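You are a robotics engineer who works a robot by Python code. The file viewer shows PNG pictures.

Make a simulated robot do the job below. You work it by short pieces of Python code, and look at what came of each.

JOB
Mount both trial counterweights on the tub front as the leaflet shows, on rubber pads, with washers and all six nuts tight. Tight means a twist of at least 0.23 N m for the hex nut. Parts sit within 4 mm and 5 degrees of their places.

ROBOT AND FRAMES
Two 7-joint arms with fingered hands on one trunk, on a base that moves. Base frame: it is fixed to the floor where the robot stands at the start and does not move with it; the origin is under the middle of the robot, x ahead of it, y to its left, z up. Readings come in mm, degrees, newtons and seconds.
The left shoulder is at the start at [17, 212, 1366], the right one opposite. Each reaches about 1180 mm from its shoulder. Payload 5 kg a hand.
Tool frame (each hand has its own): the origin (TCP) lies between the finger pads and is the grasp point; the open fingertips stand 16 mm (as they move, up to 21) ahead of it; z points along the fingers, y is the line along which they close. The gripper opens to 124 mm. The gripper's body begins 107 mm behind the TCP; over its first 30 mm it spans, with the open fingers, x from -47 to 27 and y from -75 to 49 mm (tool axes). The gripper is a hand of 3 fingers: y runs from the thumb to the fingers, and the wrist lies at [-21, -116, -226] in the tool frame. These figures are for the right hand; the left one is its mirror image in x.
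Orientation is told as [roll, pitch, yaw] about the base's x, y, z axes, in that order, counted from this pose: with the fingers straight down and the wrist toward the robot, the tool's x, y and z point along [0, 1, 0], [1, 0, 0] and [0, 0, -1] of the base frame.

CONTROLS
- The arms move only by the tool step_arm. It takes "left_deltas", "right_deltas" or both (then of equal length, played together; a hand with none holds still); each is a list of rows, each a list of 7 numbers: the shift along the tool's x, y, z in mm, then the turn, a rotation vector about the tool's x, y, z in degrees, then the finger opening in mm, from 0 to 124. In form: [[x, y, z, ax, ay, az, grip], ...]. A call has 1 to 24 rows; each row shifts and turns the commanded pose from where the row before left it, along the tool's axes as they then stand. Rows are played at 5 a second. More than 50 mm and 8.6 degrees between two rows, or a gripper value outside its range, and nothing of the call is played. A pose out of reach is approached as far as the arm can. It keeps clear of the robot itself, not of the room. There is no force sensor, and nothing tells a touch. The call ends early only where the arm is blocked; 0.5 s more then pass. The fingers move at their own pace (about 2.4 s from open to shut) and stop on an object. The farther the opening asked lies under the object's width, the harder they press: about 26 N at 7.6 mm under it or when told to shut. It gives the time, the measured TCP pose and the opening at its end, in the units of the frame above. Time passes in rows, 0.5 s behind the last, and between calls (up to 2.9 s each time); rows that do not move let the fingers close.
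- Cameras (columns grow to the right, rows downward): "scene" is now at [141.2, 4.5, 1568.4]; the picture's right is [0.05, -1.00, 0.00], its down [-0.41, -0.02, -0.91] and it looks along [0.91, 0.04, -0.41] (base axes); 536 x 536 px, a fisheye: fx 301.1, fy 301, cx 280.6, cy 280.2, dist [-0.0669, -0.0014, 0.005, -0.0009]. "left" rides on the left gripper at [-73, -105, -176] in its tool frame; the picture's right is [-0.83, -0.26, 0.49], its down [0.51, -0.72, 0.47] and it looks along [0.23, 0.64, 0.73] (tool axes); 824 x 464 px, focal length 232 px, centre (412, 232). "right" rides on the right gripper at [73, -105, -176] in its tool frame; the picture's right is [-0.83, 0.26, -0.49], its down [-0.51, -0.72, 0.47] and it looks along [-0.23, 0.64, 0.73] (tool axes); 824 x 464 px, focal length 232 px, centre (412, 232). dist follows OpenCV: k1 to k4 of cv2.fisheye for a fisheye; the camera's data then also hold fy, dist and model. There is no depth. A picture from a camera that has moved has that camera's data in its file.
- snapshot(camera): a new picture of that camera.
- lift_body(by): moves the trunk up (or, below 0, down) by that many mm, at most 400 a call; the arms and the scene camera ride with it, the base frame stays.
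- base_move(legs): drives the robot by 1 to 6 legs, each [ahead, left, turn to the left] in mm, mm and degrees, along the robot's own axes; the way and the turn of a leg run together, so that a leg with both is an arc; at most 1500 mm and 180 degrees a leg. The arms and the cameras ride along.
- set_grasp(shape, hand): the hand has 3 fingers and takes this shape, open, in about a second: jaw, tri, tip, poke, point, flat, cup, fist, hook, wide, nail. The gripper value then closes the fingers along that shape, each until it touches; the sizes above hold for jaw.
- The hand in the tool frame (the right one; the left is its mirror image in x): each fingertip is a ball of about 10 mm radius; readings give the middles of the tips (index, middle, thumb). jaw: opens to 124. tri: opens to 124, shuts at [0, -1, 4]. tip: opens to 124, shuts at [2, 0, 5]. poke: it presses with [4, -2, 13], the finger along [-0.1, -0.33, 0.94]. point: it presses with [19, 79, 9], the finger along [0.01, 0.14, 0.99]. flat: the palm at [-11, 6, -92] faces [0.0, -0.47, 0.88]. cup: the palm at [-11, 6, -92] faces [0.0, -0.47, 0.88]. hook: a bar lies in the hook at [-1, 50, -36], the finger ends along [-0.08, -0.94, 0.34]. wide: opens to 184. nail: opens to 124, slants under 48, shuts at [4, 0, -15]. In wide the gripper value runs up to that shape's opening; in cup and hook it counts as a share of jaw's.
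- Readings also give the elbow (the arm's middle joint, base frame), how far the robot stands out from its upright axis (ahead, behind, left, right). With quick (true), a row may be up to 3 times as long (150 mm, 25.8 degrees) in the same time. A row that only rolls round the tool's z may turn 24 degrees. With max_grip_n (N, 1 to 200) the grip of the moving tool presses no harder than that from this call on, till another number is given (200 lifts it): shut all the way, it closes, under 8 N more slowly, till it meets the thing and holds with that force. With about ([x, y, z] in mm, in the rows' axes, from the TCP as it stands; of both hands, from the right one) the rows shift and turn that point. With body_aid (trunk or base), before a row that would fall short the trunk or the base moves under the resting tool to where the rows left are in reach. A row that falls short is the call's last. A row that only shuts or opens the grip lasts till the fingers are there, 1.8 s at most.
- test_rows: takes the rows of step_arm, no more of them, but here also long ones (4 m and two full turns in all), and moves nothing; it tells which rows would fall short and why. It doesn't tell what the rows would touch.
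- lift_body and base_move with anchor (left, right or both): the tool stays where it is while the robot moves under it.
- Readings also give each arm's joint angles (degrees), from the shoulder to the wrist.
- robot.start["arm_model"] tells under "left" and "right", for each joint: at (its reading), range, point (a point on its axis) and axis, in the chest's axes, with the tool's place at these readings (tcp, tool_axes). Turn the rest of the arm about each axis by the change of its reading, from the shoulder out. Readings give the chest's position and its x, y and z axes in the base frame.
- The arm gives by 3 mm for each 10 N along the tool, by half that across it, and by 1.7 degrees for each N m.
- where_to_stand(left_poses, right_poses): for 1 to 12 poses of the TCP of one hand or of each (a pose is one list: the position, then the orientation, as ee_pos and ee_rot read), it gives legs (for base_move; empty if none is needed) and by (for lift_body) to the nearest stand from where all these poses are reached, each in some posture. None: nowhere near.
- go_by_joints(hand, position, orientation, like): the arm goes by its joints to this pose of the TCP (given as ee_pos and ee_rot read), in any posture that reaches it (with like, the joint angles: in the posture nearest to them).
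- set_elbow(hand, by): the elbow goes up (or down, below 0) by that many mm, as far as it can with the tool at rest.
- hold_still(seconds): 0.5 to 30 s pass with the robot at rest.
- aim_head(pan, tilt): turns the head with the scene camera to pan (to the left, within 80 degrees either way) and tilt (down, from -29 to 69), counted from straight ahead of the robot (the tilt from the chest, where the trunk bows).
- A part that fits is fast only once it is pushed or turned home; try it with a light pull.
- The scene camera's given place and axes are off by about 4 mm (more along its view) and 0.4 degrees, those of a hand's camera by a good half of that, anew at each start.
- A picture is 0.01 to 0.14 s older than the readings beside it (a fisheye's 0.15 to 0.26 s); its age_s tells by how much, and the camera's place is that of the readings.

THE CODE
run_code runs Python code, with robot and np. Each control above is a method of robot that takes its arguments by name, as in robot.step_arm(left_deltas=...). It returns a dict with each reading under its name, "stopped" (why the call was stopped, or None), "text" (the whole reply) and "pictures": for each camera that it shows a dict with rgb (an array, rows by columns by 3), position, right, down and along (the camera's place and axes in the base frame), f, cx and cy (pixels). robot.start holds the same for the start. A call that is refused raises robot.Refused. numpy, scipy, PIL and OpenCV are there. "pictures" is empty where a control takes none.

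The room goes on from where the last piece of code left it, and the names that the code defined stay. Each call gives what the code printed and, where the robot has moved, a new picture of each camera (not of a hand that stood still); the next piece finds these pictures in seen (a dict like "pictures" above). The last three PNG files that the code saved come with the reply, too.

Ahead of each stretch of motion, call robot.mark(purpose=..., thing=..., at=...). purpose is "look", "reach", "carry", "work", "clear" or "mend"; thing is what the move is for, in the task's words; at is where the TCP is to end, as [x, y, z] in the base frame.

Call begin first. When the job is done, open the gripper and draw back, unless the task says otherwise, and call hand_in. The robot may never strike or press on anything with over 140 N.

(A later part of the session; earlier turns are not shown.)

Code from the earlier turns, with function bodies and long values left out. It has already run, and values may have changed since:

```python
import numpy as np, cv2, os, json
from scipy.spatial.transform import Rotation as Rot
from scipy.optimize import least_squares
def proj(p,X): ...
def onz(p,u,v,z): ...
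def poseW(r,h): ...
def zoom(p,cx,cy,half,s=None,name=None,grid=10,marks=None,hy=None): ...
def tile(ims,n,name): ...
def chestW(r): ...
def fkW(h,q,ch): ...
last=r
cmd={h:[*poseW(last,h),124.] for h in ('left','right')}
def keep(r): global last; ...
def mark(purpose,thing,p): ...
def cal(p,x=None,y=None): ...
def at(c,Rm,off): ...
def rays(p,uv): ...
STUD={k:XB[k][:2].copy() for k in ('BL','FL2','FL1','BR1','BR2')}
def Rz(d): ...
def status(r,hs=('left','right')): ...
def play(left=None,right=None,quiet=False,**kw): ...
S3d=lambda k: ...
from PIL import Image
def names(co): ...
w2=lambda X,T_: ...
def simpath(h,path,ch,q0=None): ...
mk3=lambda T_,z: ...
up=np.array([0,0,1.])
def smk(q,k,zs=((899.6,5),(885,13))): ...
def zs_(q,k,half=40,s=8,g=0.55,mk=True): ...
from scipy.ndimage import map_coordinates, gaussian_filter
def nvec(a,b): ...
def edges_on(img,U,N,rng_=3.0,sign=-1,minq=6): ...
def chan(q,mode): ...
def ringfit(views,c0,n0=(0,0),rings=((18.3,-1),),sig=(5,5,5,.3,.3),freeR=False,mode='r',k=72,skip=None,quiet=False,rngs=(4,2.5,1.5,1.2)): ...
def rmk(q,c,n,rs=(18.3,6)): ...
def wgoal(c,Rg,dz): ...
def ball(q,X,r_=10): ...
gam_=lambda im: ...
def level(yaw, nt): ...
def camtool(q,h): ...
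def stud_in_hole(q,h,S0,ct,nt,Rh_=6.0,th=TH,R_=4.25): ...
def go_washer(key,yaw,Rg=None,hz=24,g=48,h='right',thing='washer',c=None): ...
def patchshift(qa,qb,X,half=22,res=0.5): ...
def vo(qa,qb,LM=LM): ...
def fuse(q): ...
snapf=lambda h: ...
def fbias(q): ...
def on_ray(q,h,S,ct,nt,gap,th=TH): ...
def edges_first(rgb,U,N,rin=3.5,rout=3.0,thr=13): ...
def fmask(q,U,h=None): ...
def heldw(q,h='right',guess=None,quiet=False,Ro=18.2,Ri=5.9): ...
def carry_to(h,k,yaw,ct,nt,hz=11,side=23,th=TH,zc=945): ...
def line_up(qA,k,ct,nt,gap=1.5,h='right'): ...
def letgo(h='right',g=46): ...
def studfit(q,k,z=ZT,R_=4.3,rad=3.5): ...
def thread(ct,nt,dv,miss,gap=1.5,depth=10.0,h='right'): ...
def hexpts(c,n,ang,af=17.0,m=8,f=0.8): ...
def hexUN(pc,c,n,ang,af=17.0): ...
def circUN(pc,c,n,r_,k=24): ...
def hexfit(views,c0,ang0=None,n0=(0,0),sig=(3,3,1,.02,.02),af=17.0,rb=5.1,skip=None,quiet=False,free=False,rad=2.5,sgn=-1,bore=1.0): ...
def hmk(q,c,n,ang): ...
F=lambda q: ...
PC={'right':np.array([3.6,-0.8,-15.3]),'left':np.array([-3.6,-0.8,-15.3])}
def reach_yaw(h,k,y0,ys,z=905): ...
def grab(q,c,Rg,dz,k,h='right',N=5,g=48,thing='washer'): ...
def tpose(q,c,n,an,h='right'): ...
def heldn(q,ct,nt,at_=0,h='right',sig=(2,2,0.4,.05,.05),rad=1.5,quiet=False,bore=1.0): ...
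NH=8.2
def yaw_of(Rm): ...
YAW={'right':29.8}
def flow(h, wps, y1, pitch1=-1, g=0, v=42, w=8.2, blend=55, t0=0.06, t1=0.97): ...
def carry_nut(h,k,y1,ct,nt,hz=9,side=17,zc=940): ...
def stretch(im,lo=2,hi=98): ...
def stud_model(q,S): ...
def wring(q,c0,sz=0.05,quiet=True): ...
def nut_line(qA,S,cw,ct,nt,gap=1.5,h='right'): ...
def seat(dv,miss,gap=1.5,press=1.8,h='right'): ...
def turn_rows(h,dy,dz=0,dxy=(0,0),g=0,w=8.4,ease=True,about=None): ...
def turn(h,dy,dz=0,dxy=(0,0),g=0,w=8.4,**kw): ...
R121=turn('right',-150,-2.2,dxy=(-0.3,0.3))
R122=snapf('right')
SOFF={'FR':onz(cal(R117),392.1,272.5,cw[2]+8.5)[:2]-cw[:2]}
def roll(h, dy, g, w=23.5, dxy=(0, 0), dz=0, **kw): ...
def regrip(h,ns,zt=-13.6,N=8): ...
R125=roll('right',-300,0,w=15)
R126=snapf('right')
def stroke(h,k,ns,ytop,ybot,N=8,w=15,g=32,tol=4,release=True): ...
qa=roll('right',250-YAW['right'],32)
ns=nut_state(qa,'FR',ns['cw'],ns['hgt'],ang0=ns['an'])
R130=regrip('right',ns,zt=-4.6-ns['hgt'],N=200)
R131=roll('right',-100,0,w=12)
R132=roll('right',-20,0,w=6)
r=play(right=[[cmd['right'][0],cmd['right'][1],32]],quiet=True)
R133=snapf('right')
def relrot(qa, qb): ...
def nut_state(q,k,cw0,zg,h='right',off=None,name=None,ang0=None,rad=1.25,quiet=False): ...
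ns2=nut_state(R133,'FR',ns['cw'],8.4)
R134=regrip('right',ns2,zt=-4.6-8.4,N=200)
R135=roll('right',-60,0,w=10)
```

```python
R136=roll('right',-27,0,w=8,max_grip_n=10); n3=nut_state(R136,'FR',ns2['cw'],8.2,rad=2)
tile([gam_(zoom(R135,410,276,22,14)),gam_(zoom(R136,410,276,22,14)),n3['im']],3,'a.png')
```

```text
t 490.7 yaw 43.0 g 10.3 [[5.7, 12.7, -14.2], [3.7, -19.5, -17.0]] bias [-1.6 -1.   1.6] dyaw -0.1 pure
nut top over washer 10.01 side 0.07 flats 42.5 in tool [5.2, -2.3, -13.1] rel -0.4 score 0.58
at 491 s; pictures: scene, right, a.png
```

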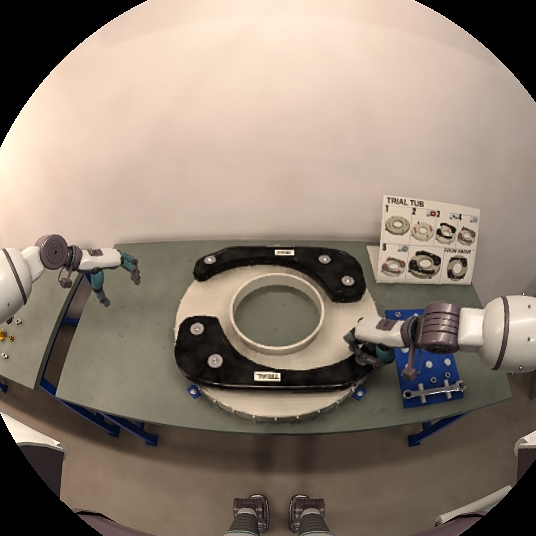

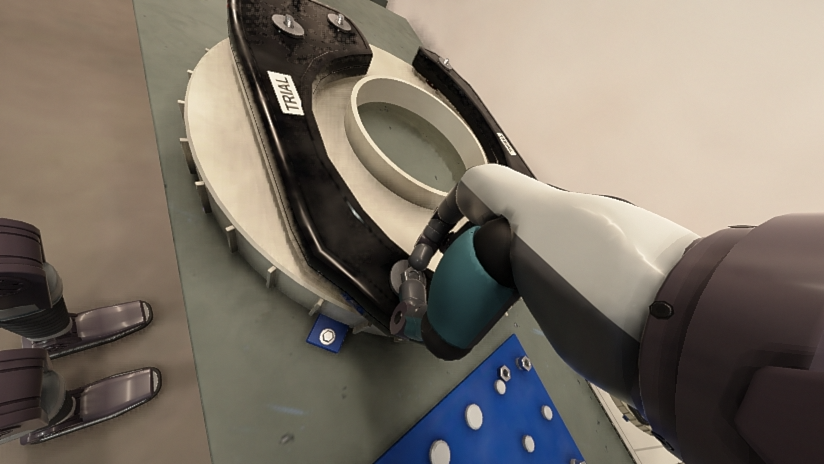

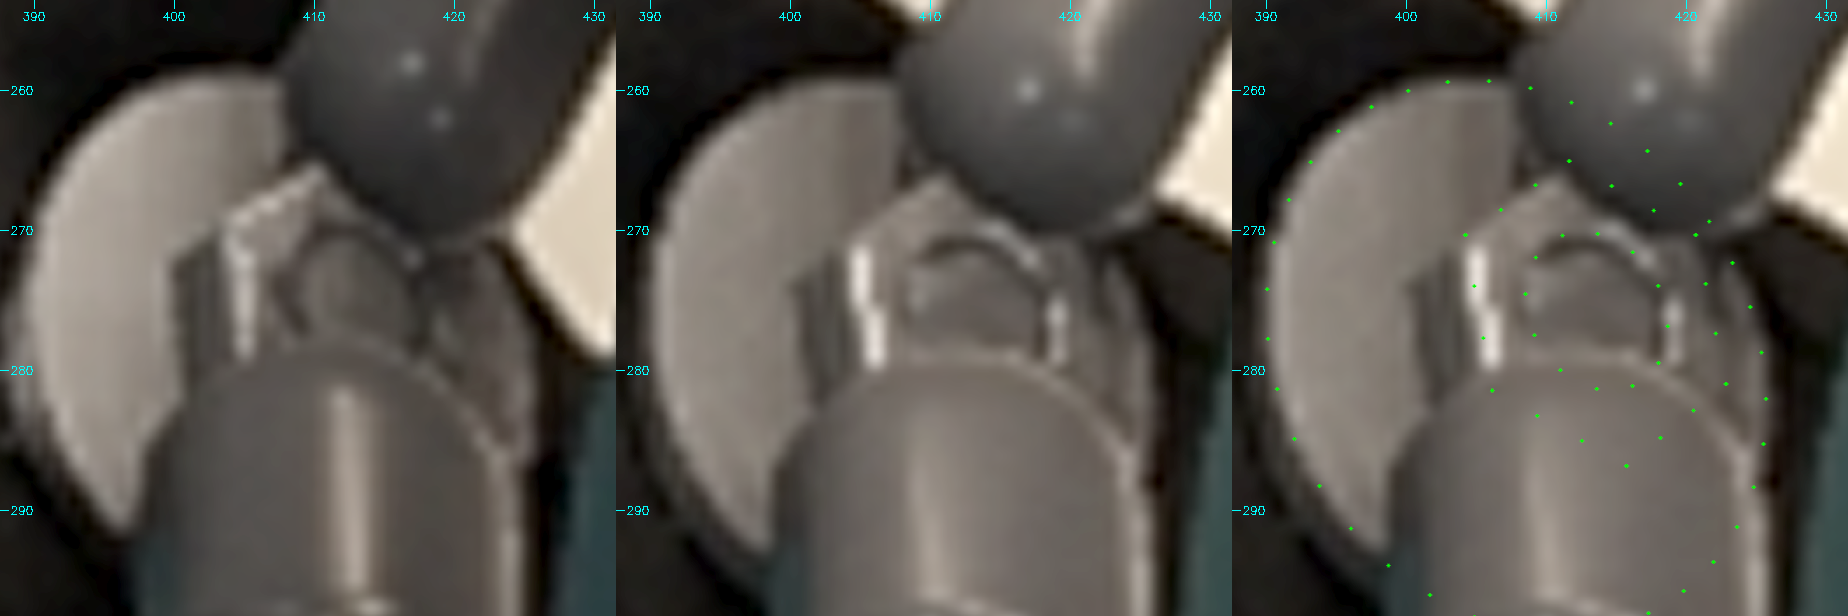

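```python
R137=roll('right',-92,0,w=13); n3=nut_state(R137,'FR',ns2['cw'],8.6,rad=2)
tile([gam_(zoom(R137,410,276,22,14)),n3['im']],2,'a.png')
```

```text
t 492.8 yaw -49.0 g 10.6 [[6.1, 13.6, -14.6], [3.7, -19.5, -17.0]] bias [-2.6 -2.3  2. ] dyaw -0.03 pure
nut top over washer 11.08 side 0.29 flats 17.5 in tool [4.7, -1.9, -13.8] rel 6.5 score 0.49
at 493 s; pictures: scene, right, a.png
```

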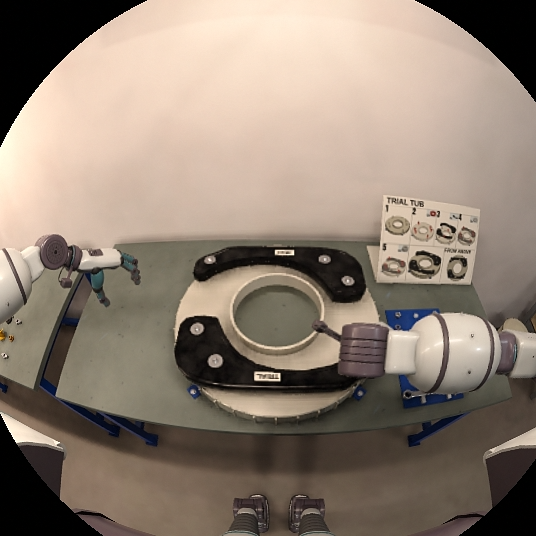

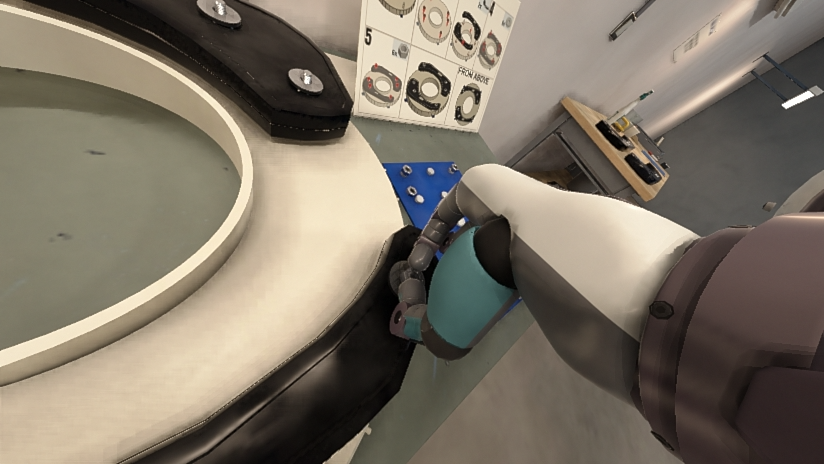

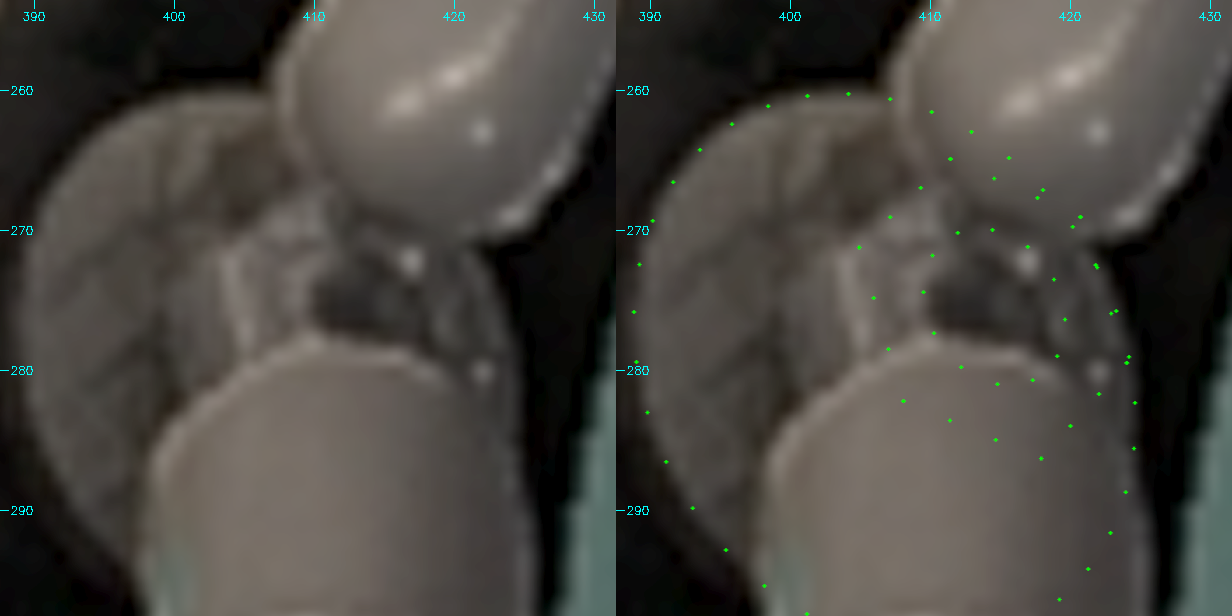

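```python
r=play(right=[[cmd['right'][0],cmd['right'][1],32]],quiet=True); R138=snapf('right')
n3=nut_state(R138,'FR',ns2['cw'],8.0,rad=2)
tile([gam_(zoom(R138,410,276,22,14)),n3['im'],stretch(zoom(R138,410,276,22,14,grid=0),10,90)],3,'a.png')
```

```text
nut top over washer 7.4 side 0.23 flats 12.5 in tool [4.5, -1.7, -13.6] rel 1.5 score 0.46
at 495 s; pictures: scene, right, a.png
```

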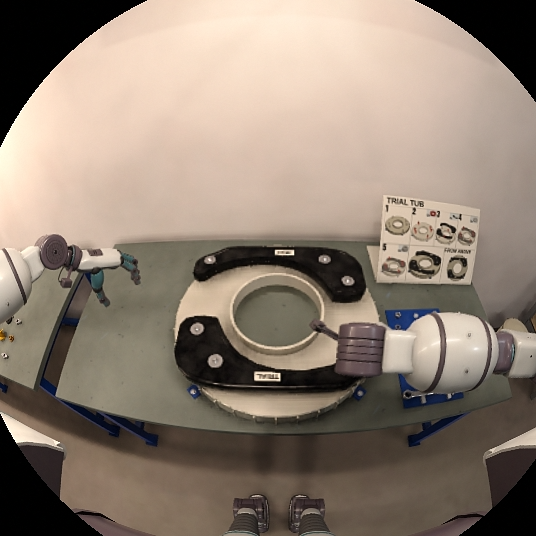

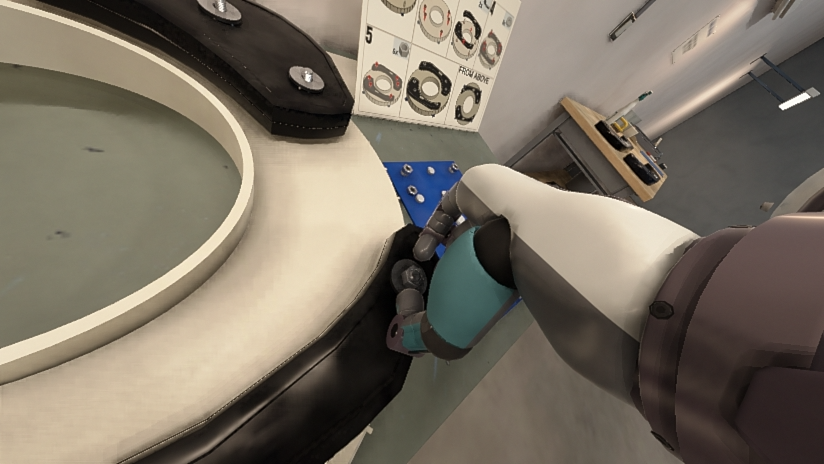

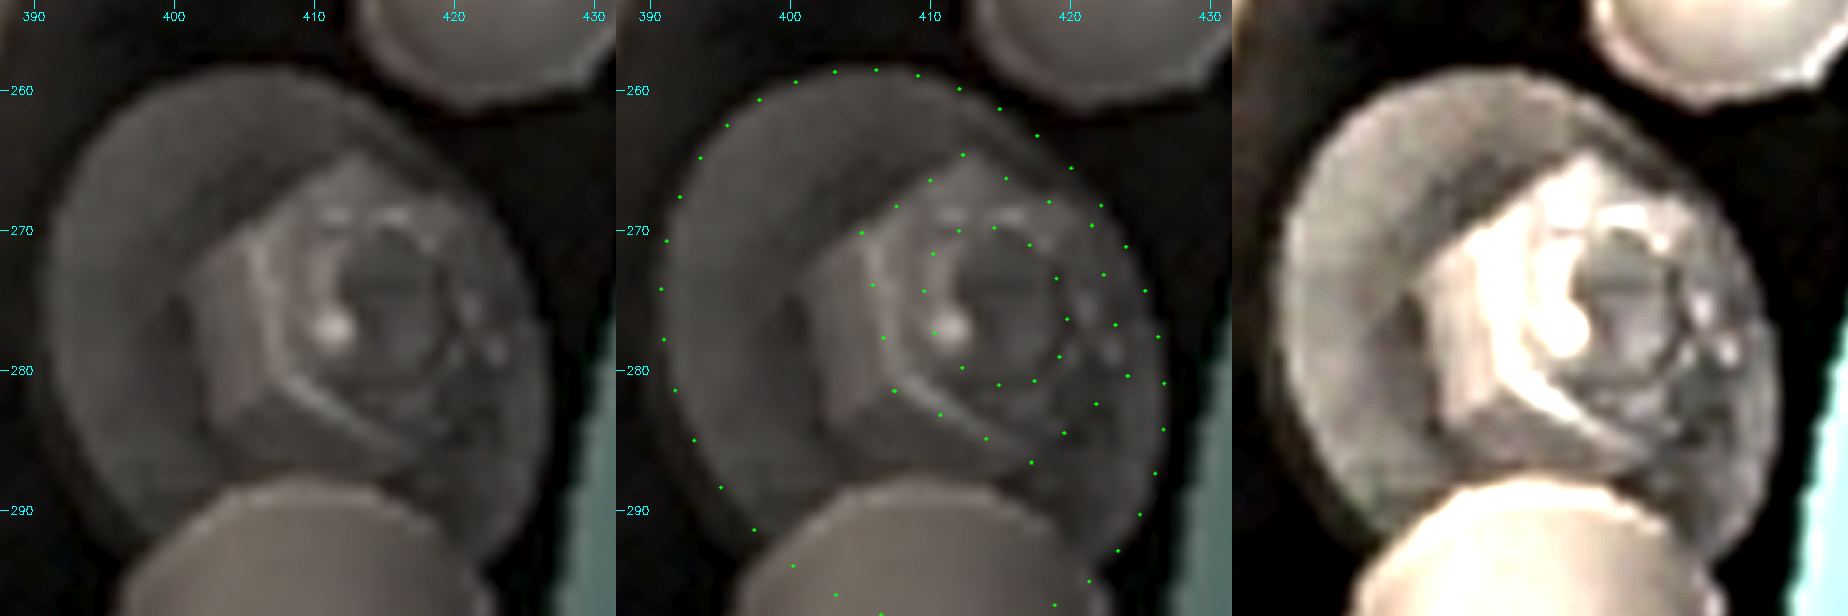

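```python
def back(h,y,g=32,dz=0.0):
    # swing the open pinch back to yaw y; a change of height goes into the first, slow row
    dy=y-YAW[h]; ab=PC[h]; p,Rm=cmd[h][0],cmd[h][1]; sg=np.sign(dy); rest=abs(dy)-8; n=int(np.ceil((rest-11)/23.5)); st=[8]+[(rest-11)/n]*n+[11]
    rows=[[0,0,float(-dz) if i==0 else 0,0,0,float(-sg*a_),g] for i,a_ in enumerate(st)]
    r=robot.step_arm(**{h+'_deltas':rows},about=[float(x) for x in ab]); keep(r); R2=Rz(dy)@Rm; cmd[h]=[at(p+Rm@ab+[0,0,dz],R2,ab),R2,g]; YAW[h]=y
    if r.get('stopped') or any('out of reach' in k_ or 'short' in k_ for k_ in r): status(r,[h]); raise RuntimeError('stopped or short')
    q=snapf(h); print('t',r['t'],'yaw',round(y,1),'bias',fbias(q)); return q
qa=back('right',250,dz=1.0); ns=nut_state(qa,'FR',n3['cw'],7.5,ang0=n3['an'],rad=2)
R139=regrip('right',ns,zt=-12.3,N=8)
R140=roll('right',-95,0,w=13); n4_=nut_state(R140,'FR',ns['cw'],7.5,rad=2)
tile([ns['im'],gam_(zoom(R139,410,276,22,14)),gam_(zoom(R140,410,276,22,14))],3,'a.png')
```

```text
t 498.5 yaw 250 bias [-1.9 -2.1  0.3]
nut top over washer 6.98 side 0.72 flats 12.5 in tool [3.4, -1.5, -10.4] rel 2.3 score 0.55
t 499.7 grip 18.1 [[5.6, 12.8, -15.0], [3.3, -24.8, -16.1]] bias [-3.3 -1.3  0.2]
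t 501.9 yaw 155 g 10.8 [[5.0, 11.7, -13.8], [3.7, -20.3, -16.5]] bias [-3.2  0.4  1.2] dyaw -0.21 pure
nut top over washer 8.41 side 0.36 flats 42.5 in tool [5.1, -2.9, -12.8] rel 7.7 score 0.5
at 502 s; pictures: scene, right, a.png
```

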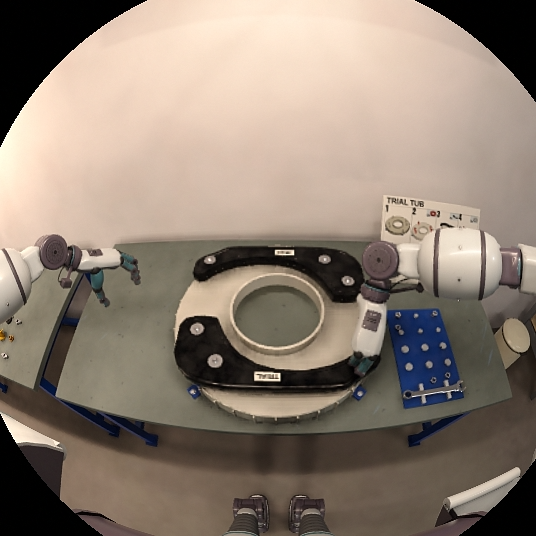

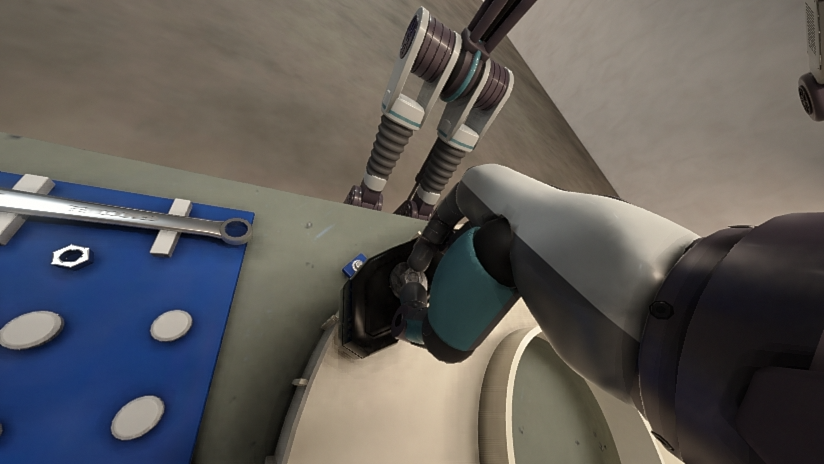

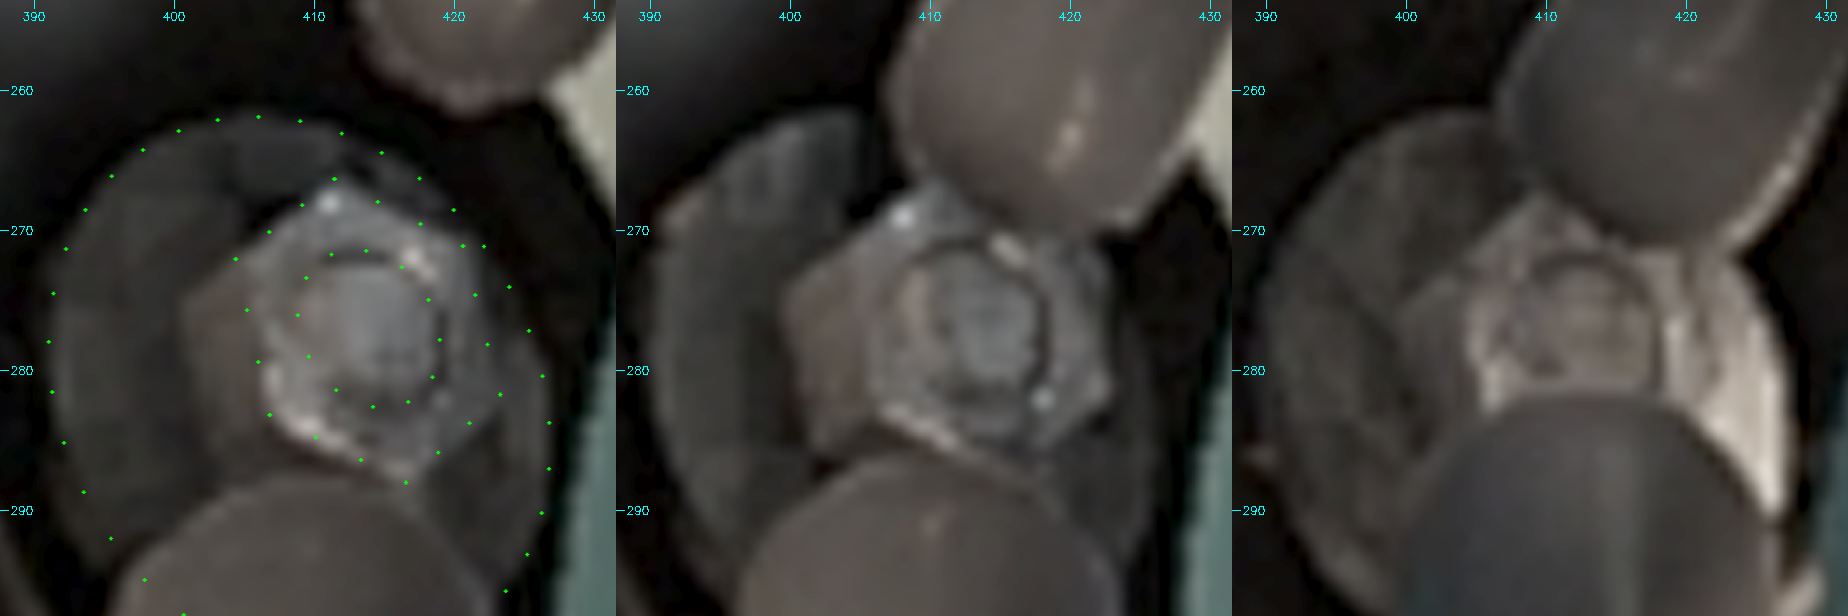

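```python
R141=roll('right',-85,0,w=13); n4_=nut_state(R141,'FR',ns['cw'],7.0,rad=2)
tile([gam_(zoom(R141,410,276,22,14)),n4_['im']],2,'a.png')
```

```text
t 503.9 yaw 70 g 10.7 [[5.8, 12.9, -14.3], [2.1, -19.7, -16.6]] bias [-1.6  0.7  2.6] dyaw -0.18 pure
nut top over washer 8.97 side 1.0 flats 27.5 in tool [4.5, -4.2, -11.9] rel 17.7 score 0.56
at 504 s; pictures: scene, right, a.png
```

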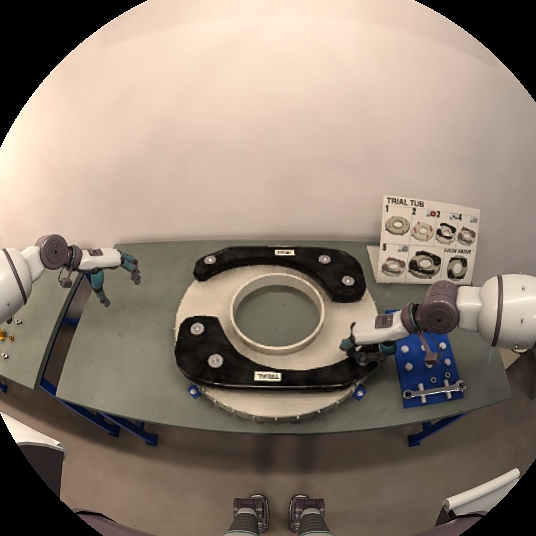

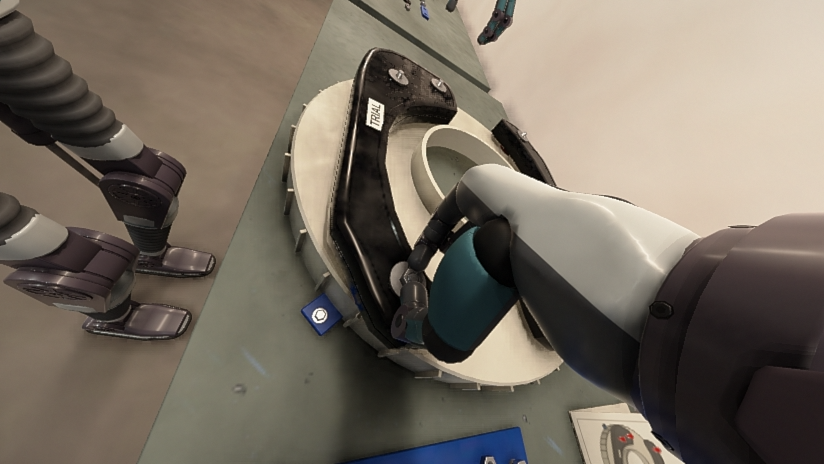

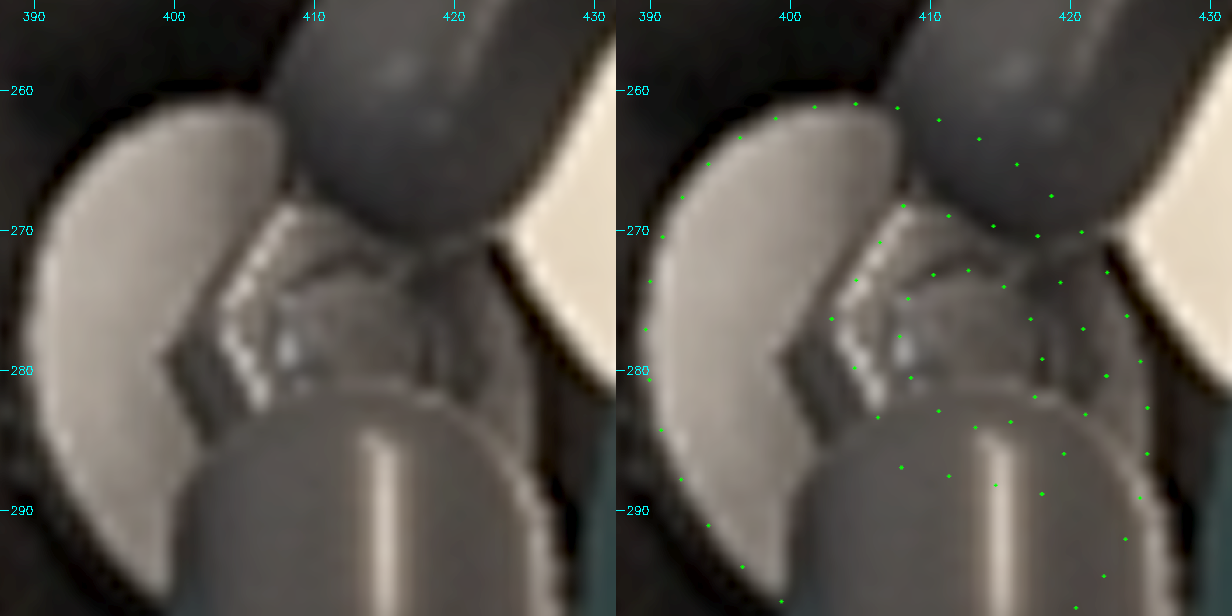

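```python
R142=roll('right',-25,0,w=8); n4_=nut_state(R142,'FR',ns['cw'],7.5,rad=2)
tile([gam_(zoom(R142,410,276,22,14)),n4_['im']],2,'a.png')
```

```text
t 505.1 yaw 45 g 11.4 [[5.8, 12.9, -14.3], [3.4, -21.7, -16.5]] bias [-0.9 -0.1  1.3] dyaw 0.18 pure
nut top over washer 8.74 side 0.46 flats 20.0 in tool [3.9, -4.5, -13.0] rel -25.2 score 0.51
at 505 s; pictures: scene, right, a.png
```

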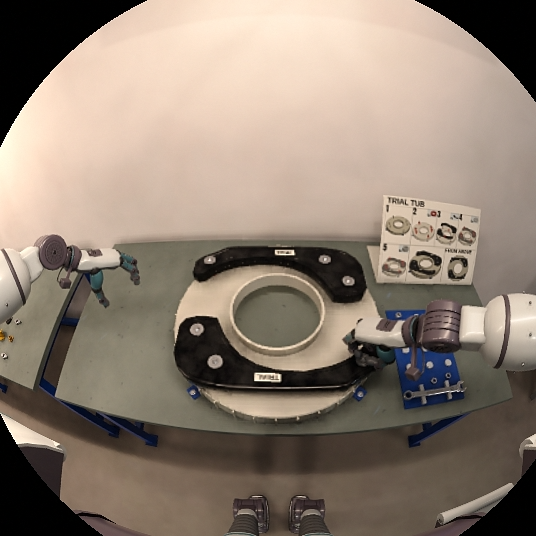

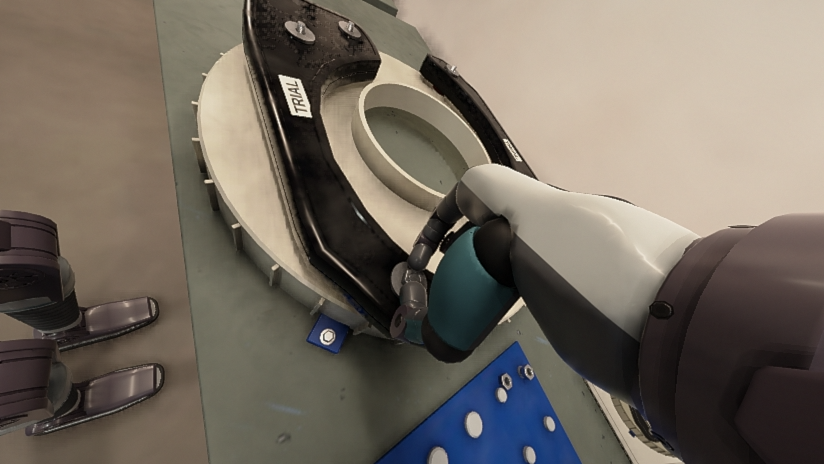

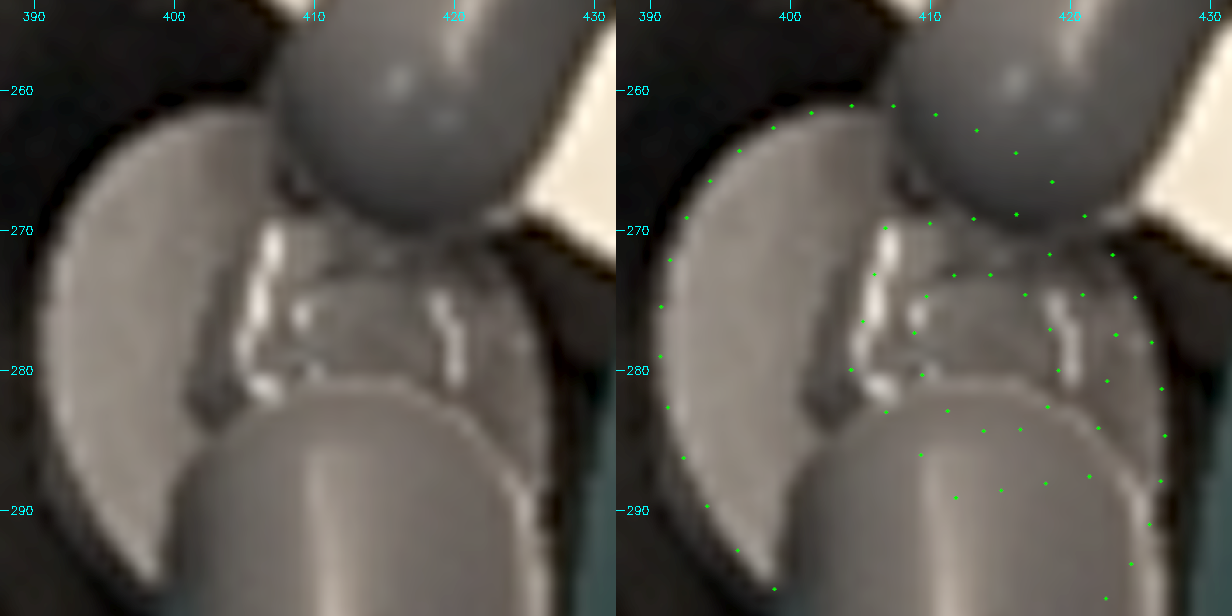

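```python
p0,Rh=cmd['right'][0],cmd['right'][1]
r=play(right=[[p0+[0,0,1.0],Rh,28]],quiet=True); R143=snapf('right'); relrot(R142,R143)
qa=roll('right',-25,28,w=12); ns=nut_state(qa,'FR',ns['cw'],7.3,ang0=20,rad=2); p,Rm=poseW(qa['read'],'right'); print('washer in tool',(ns['cw']-p)@Rm)
R144=regrip('right',ns,zt=-4.6-ns['hgt'],N=200)
R145=roll('right',-15,0,w=5); n4_=nut_state(R145,'FR',ns['cw'],7.5,rad=2)
tile([ns['im'],gam_(zoom(R144,410,276,22,14)),gam_(zoom(R145,410,276,22,14))],3,'a.png')
```

```text
shift [-0.93, -1.82, -0.72] turn [-0.099, -0.172, 0.018] n 244 med 0.28
t 507.4 yaw 20 g 28.3 [[4.2, 24.0, -14.3], [3.2, -24.3, -16.1]] bias [-2.4 -1.4 -0.2] dyaw -0.13 pure
nut top over washer 8.49 side 0.3 flats 17.5 in tool [5.1, -2.7, -13.3] rel -2.4 score 0.44
washer in tool [ 5.3 -1.6 -4.8]
t 508.8 grip 7.6 [[5.5, 12.6, -13.5], [3.1, -15.6, -17.4]] bias [-1.8  0.   0.8]
t 510.1 yaw 5 g 6.3 [[6.1, 13.4, -13.0], [1.4, -16.6, -15.9]] bias [-1.3  0.3  1.5] dyaw 0.57 pure
nut top over washer 11.45 side 0.53 flats 10.0 in tool [2.6, -1.9, -14.4] rel 4.4 score 0.47
at 510 s; pictures: scene, right, a.png
```

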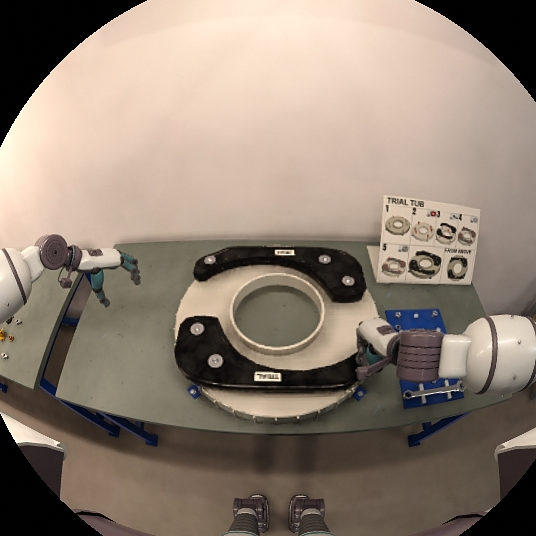

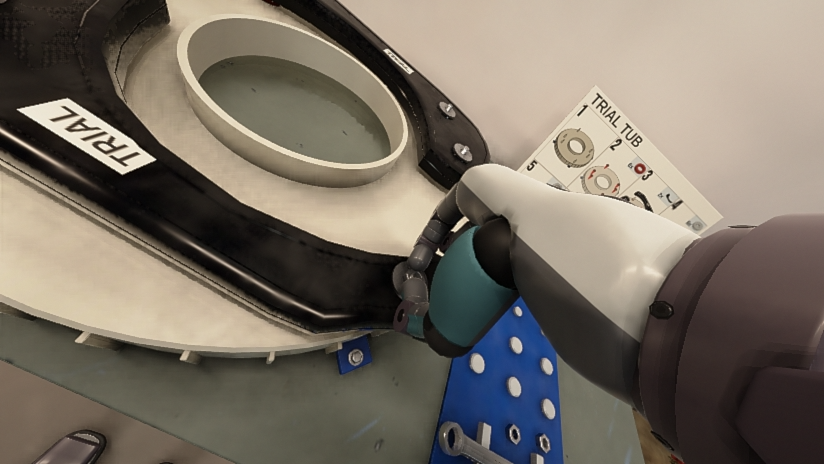

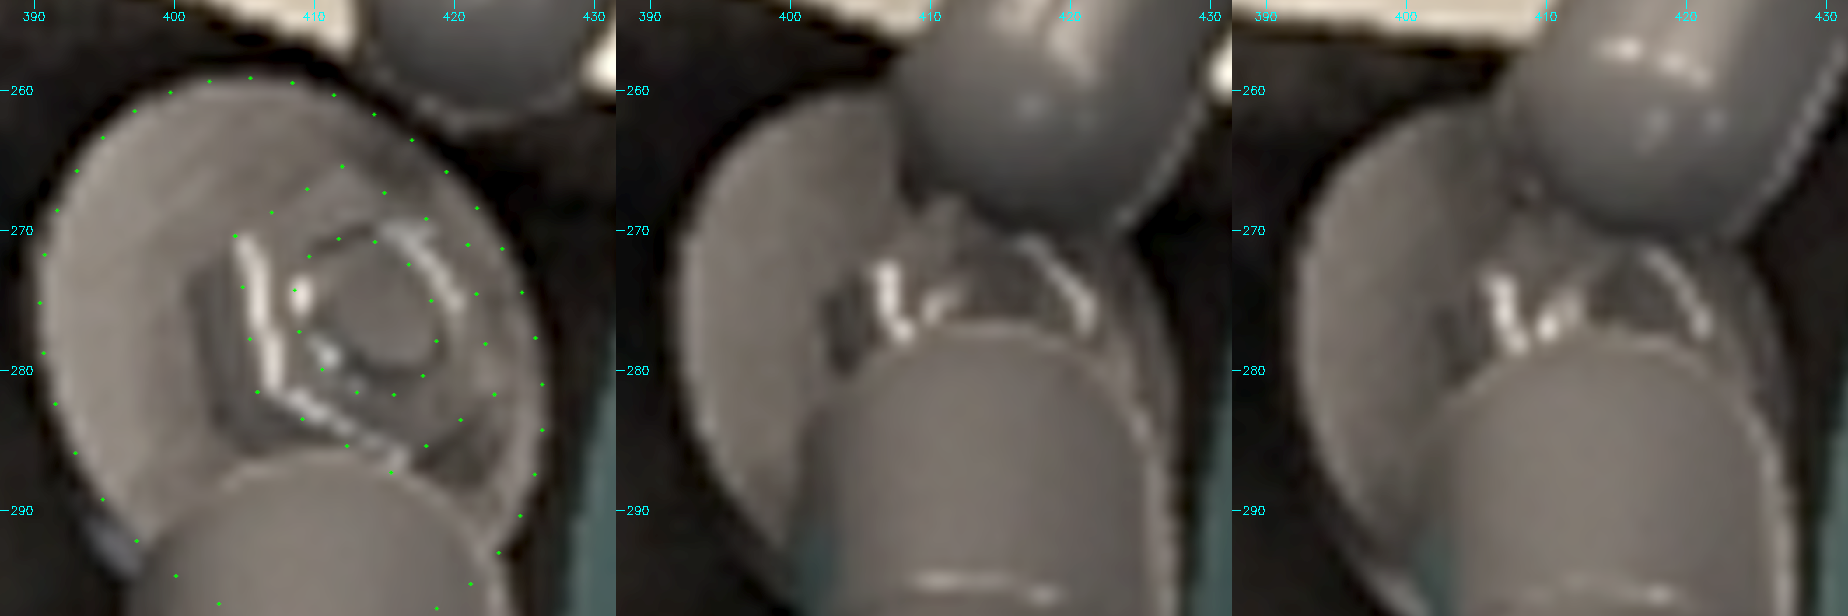

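```python
def dyaws(q,h='right'):
    r_=q['read']; y=yaw_of(q['cmd'][1]); f=lambda Rm:round((yaw_of(Rm)-y+180)%360-180,2)
    return f(poseW(r_,h)[1]),f(fkW(h,r_[h+'_joint angles'],chestW(r_))[1])
R146=roll('right',-10,0,w=4); n4_=nut_state(R146,'FR',ns['cw'],8.5,rad=2.5)
print([dyaws(q) for q in (R141,R142,R143,qa,R144,R145,R146)])
tile([gam_(zoom(R145,410,276,22,14)),gam_(zoom(R146,410,276,22,14)),n4_['im']],3,'a.png')
```

```text
t 511.2 yaw -5 g 6.2 [[6.1, 13.4, -13.0], [1.4, -16.6, -15.9]] bias [-1.3  1.   1.8] dyaw 0.67 pure
nut top over washer 11.35 side 1.33 flats 37.5 in tool [1.0, -2.7, -14.0] rel -18.2 score 0.49
[(np.float64(-0.18), np.float64(-0.2)), (np.float64(0.18), np.float64(0.19)), (np.float64(0.14), np.float64(0.15)), (np.float64(-0.13), np.float64(-0.17)), (np.float64(-0.06), np.float64(-0.07)), (np.float64(0.57), np.float64(0.51)), (np.float64(0.67), np.float64(0.73))]
at 511 s; pictures: scene, right, a.png
```

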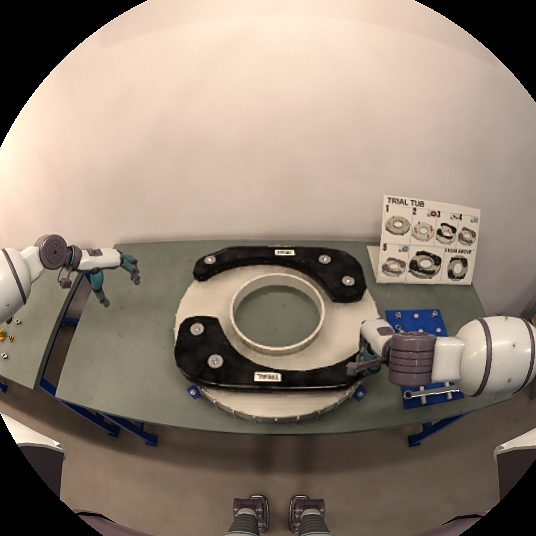

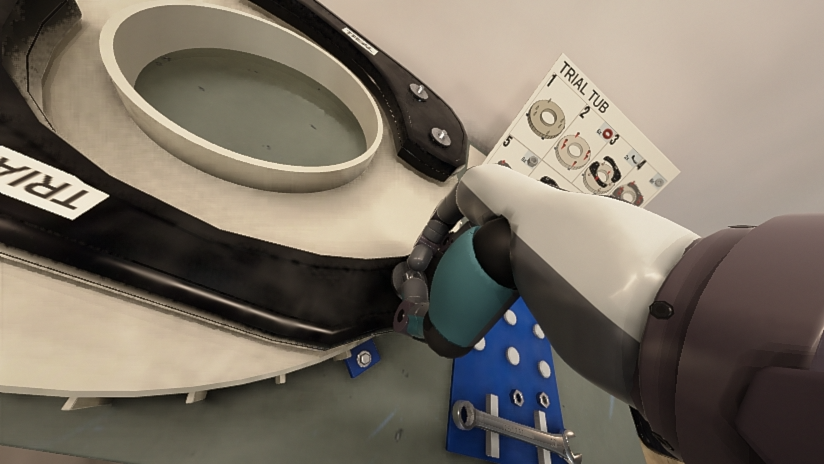

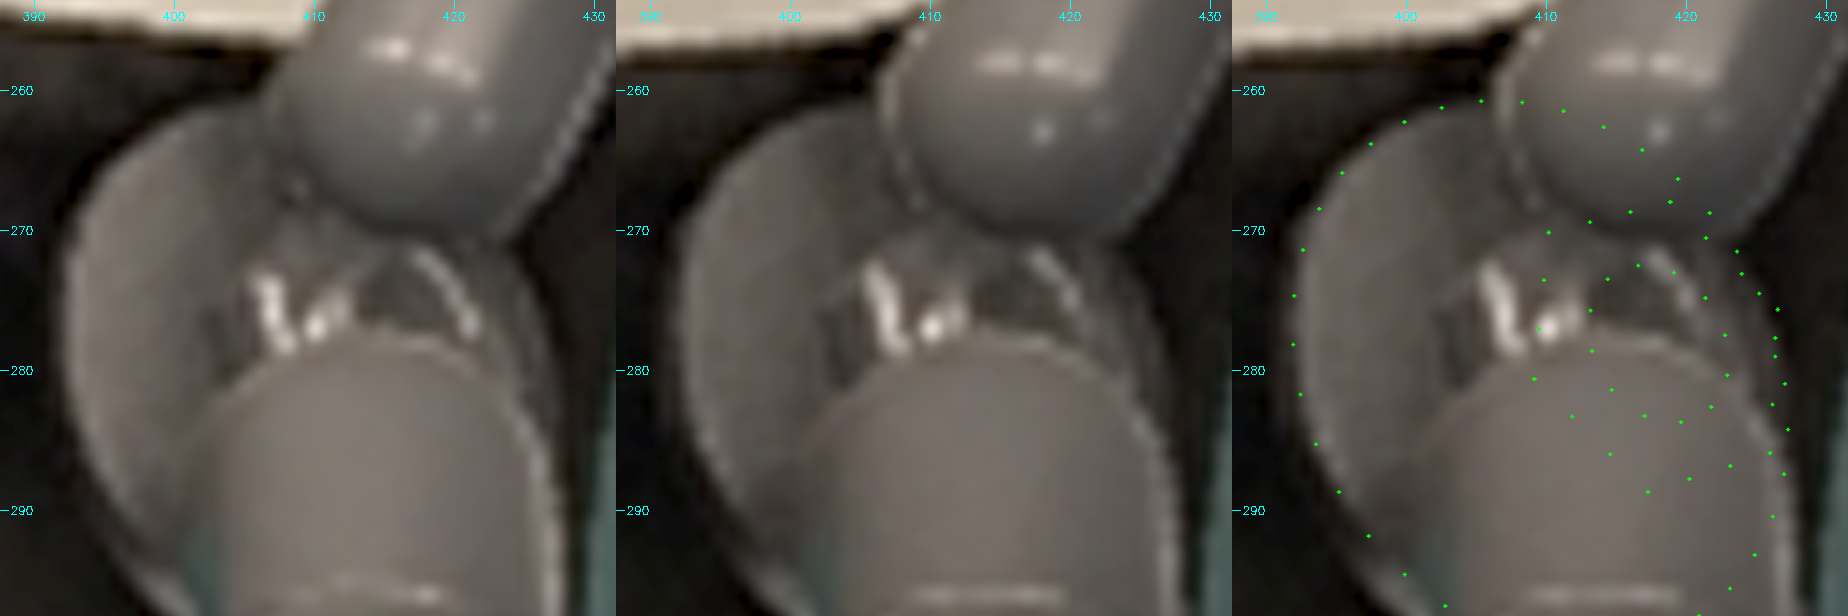

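```python
R147=roll('right',-10,0,w=4); print(dyaws(R147))
for q in (qa,R144,R145,R146,R147):
    print(np.round(Rot.from_matrix(q['cmd'][1].T@poseW(q['read'],'right')[1]).as_rotvec(degrees=True),2).tolist(),np.round(fbias(q)@q['cmd'][1],1).tolist())
P_,R_t,Pj,Ax=fkW('right',last['right_joint angles'],chestW(last)); print('axes in tool',np.round(Ax@R_t,2).tolist()); print('points',np.round((Pj-P_)@R_t).tolist())
tile([gam_(zoom(R146,410,276,22,14)),gam_(zoom(R147,410,276,22,14))],2,'a.png')
```

```text
t 512.2 yaw -15 g 5.5 [[6.1, 13.4, -13.0], [1.4, -16.6, -15.9]] bias [-0.6  1.6  2. ] dyaw 0.78 pure
(np.float64(0.78), np.float64(0.67))
[0.11, -0.0, 0.13] [-0.5, -2.7, 0.2]
[0.1, -0.06, 0.06] [0.7, -1.7, -0.8]
[0.13, -0.29, -0.57] [0.4, -1.3, -1.5]
[-0.2, -0.03, -0.67] [0.9, -1.3, -1.8]
[-0.0, 0.07, -0.78] [1.4, -1.0, -2.0]
axes in tool [[-0.97, 0.25, 0.0], [-0.15, -0.58, 0.8], [-0.76, 0.59, 0.28], [0.17, 0.6, -0.78], [0.98, -0.07, 0.17], [0.15, 0.79, -0.59], [0.0, 0.6, 0.8]]
points [[-33.0, -437.0, -478.0], [-114.0, -416.0, -478.0], [-223.0, -331.0, -437.0], [-454.0, -115.0, -321.0], [-317.0, -96.0, -276.0], [-21.0, -116.0, -226.0], [-21.0, -83.0, -182.0]]
at 512 s; pictures: scene, right, a.png
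```

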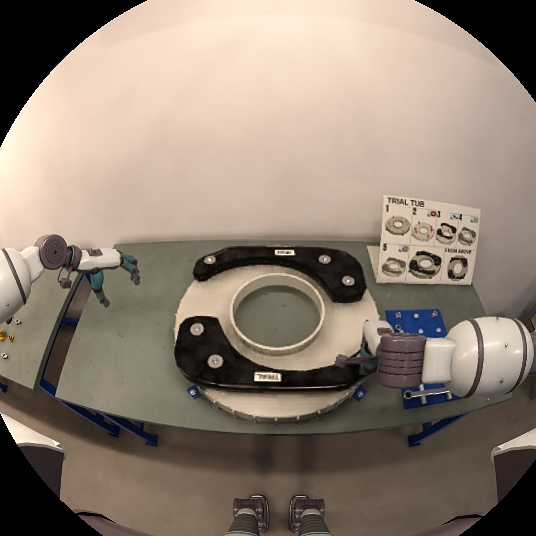

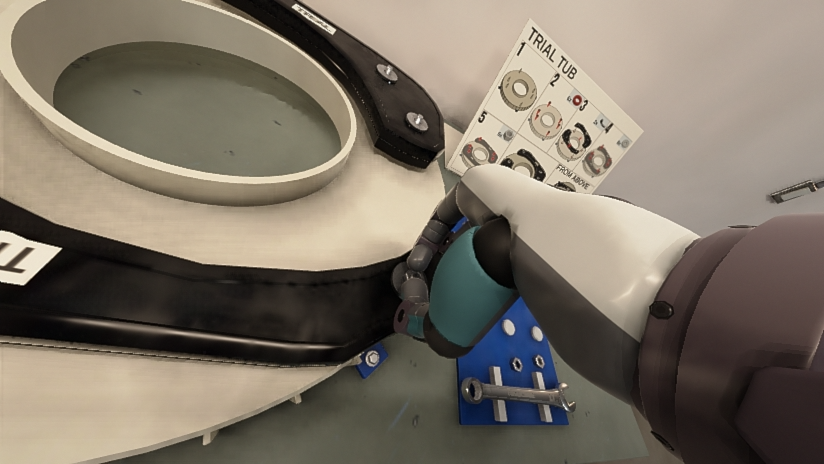

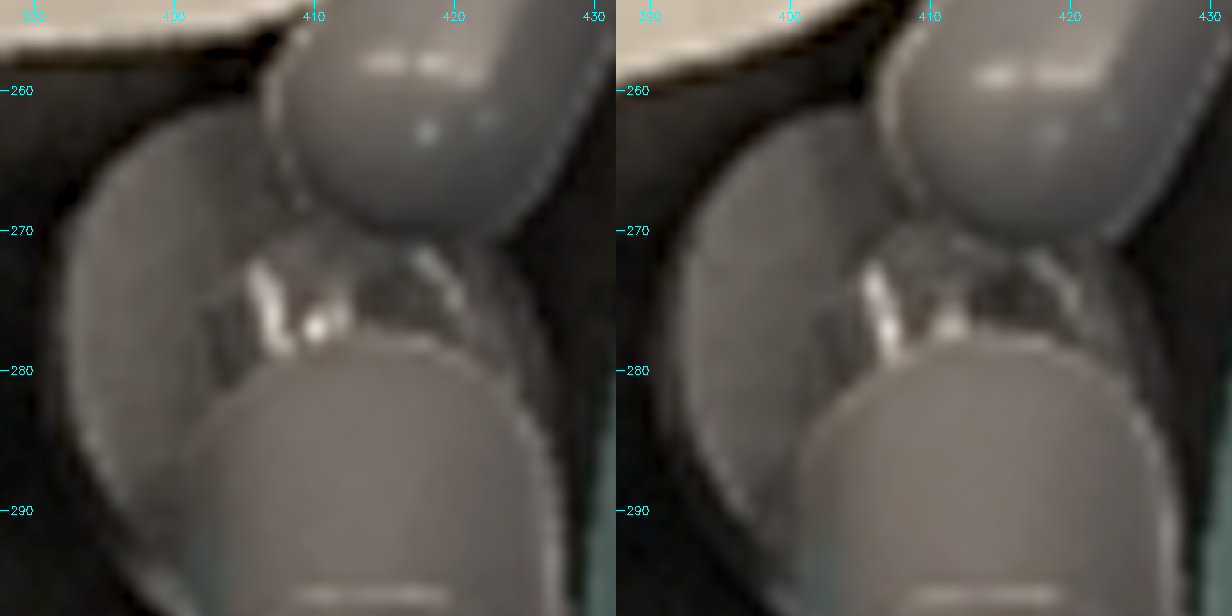

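```python
import inspect
h='right'
R147b=snapf(h); print(dyaws(R147b))
mark('clear','hex nut',cmd[h][0])
r=play(right=[[cmd[h][0],cmd[h][1],30]],quiet=True); R148=snapf(h)
print(r['t'],r['right_grip_width'],dyaws(R148)); relrot(R147b,R148)
ns=nut_state(R148,'FR',np.r_[STUD['FR'],891.8],7.5)
tile([gam_(zoom(R147b,410,276,30,12)),gam_(zoom(R148,410,276,30,12))],2,'a.png')
```

```text
(np.float64(0.78), np.float64(0.67))
513.6 30.4 (np.float64(-0.03), np.float64(-0.09))
shift [-1.51, -2.69, -2.7] turn [-0.135, 0.026, -0.879] n 196 med 0.17
nut top over washer 7.29 side 0.59 flats 50.0 in tool [5.4, -0.9, -12.9] rel 5.0 score 0.44
at 514 s; pictures: scene, right, a.png
```

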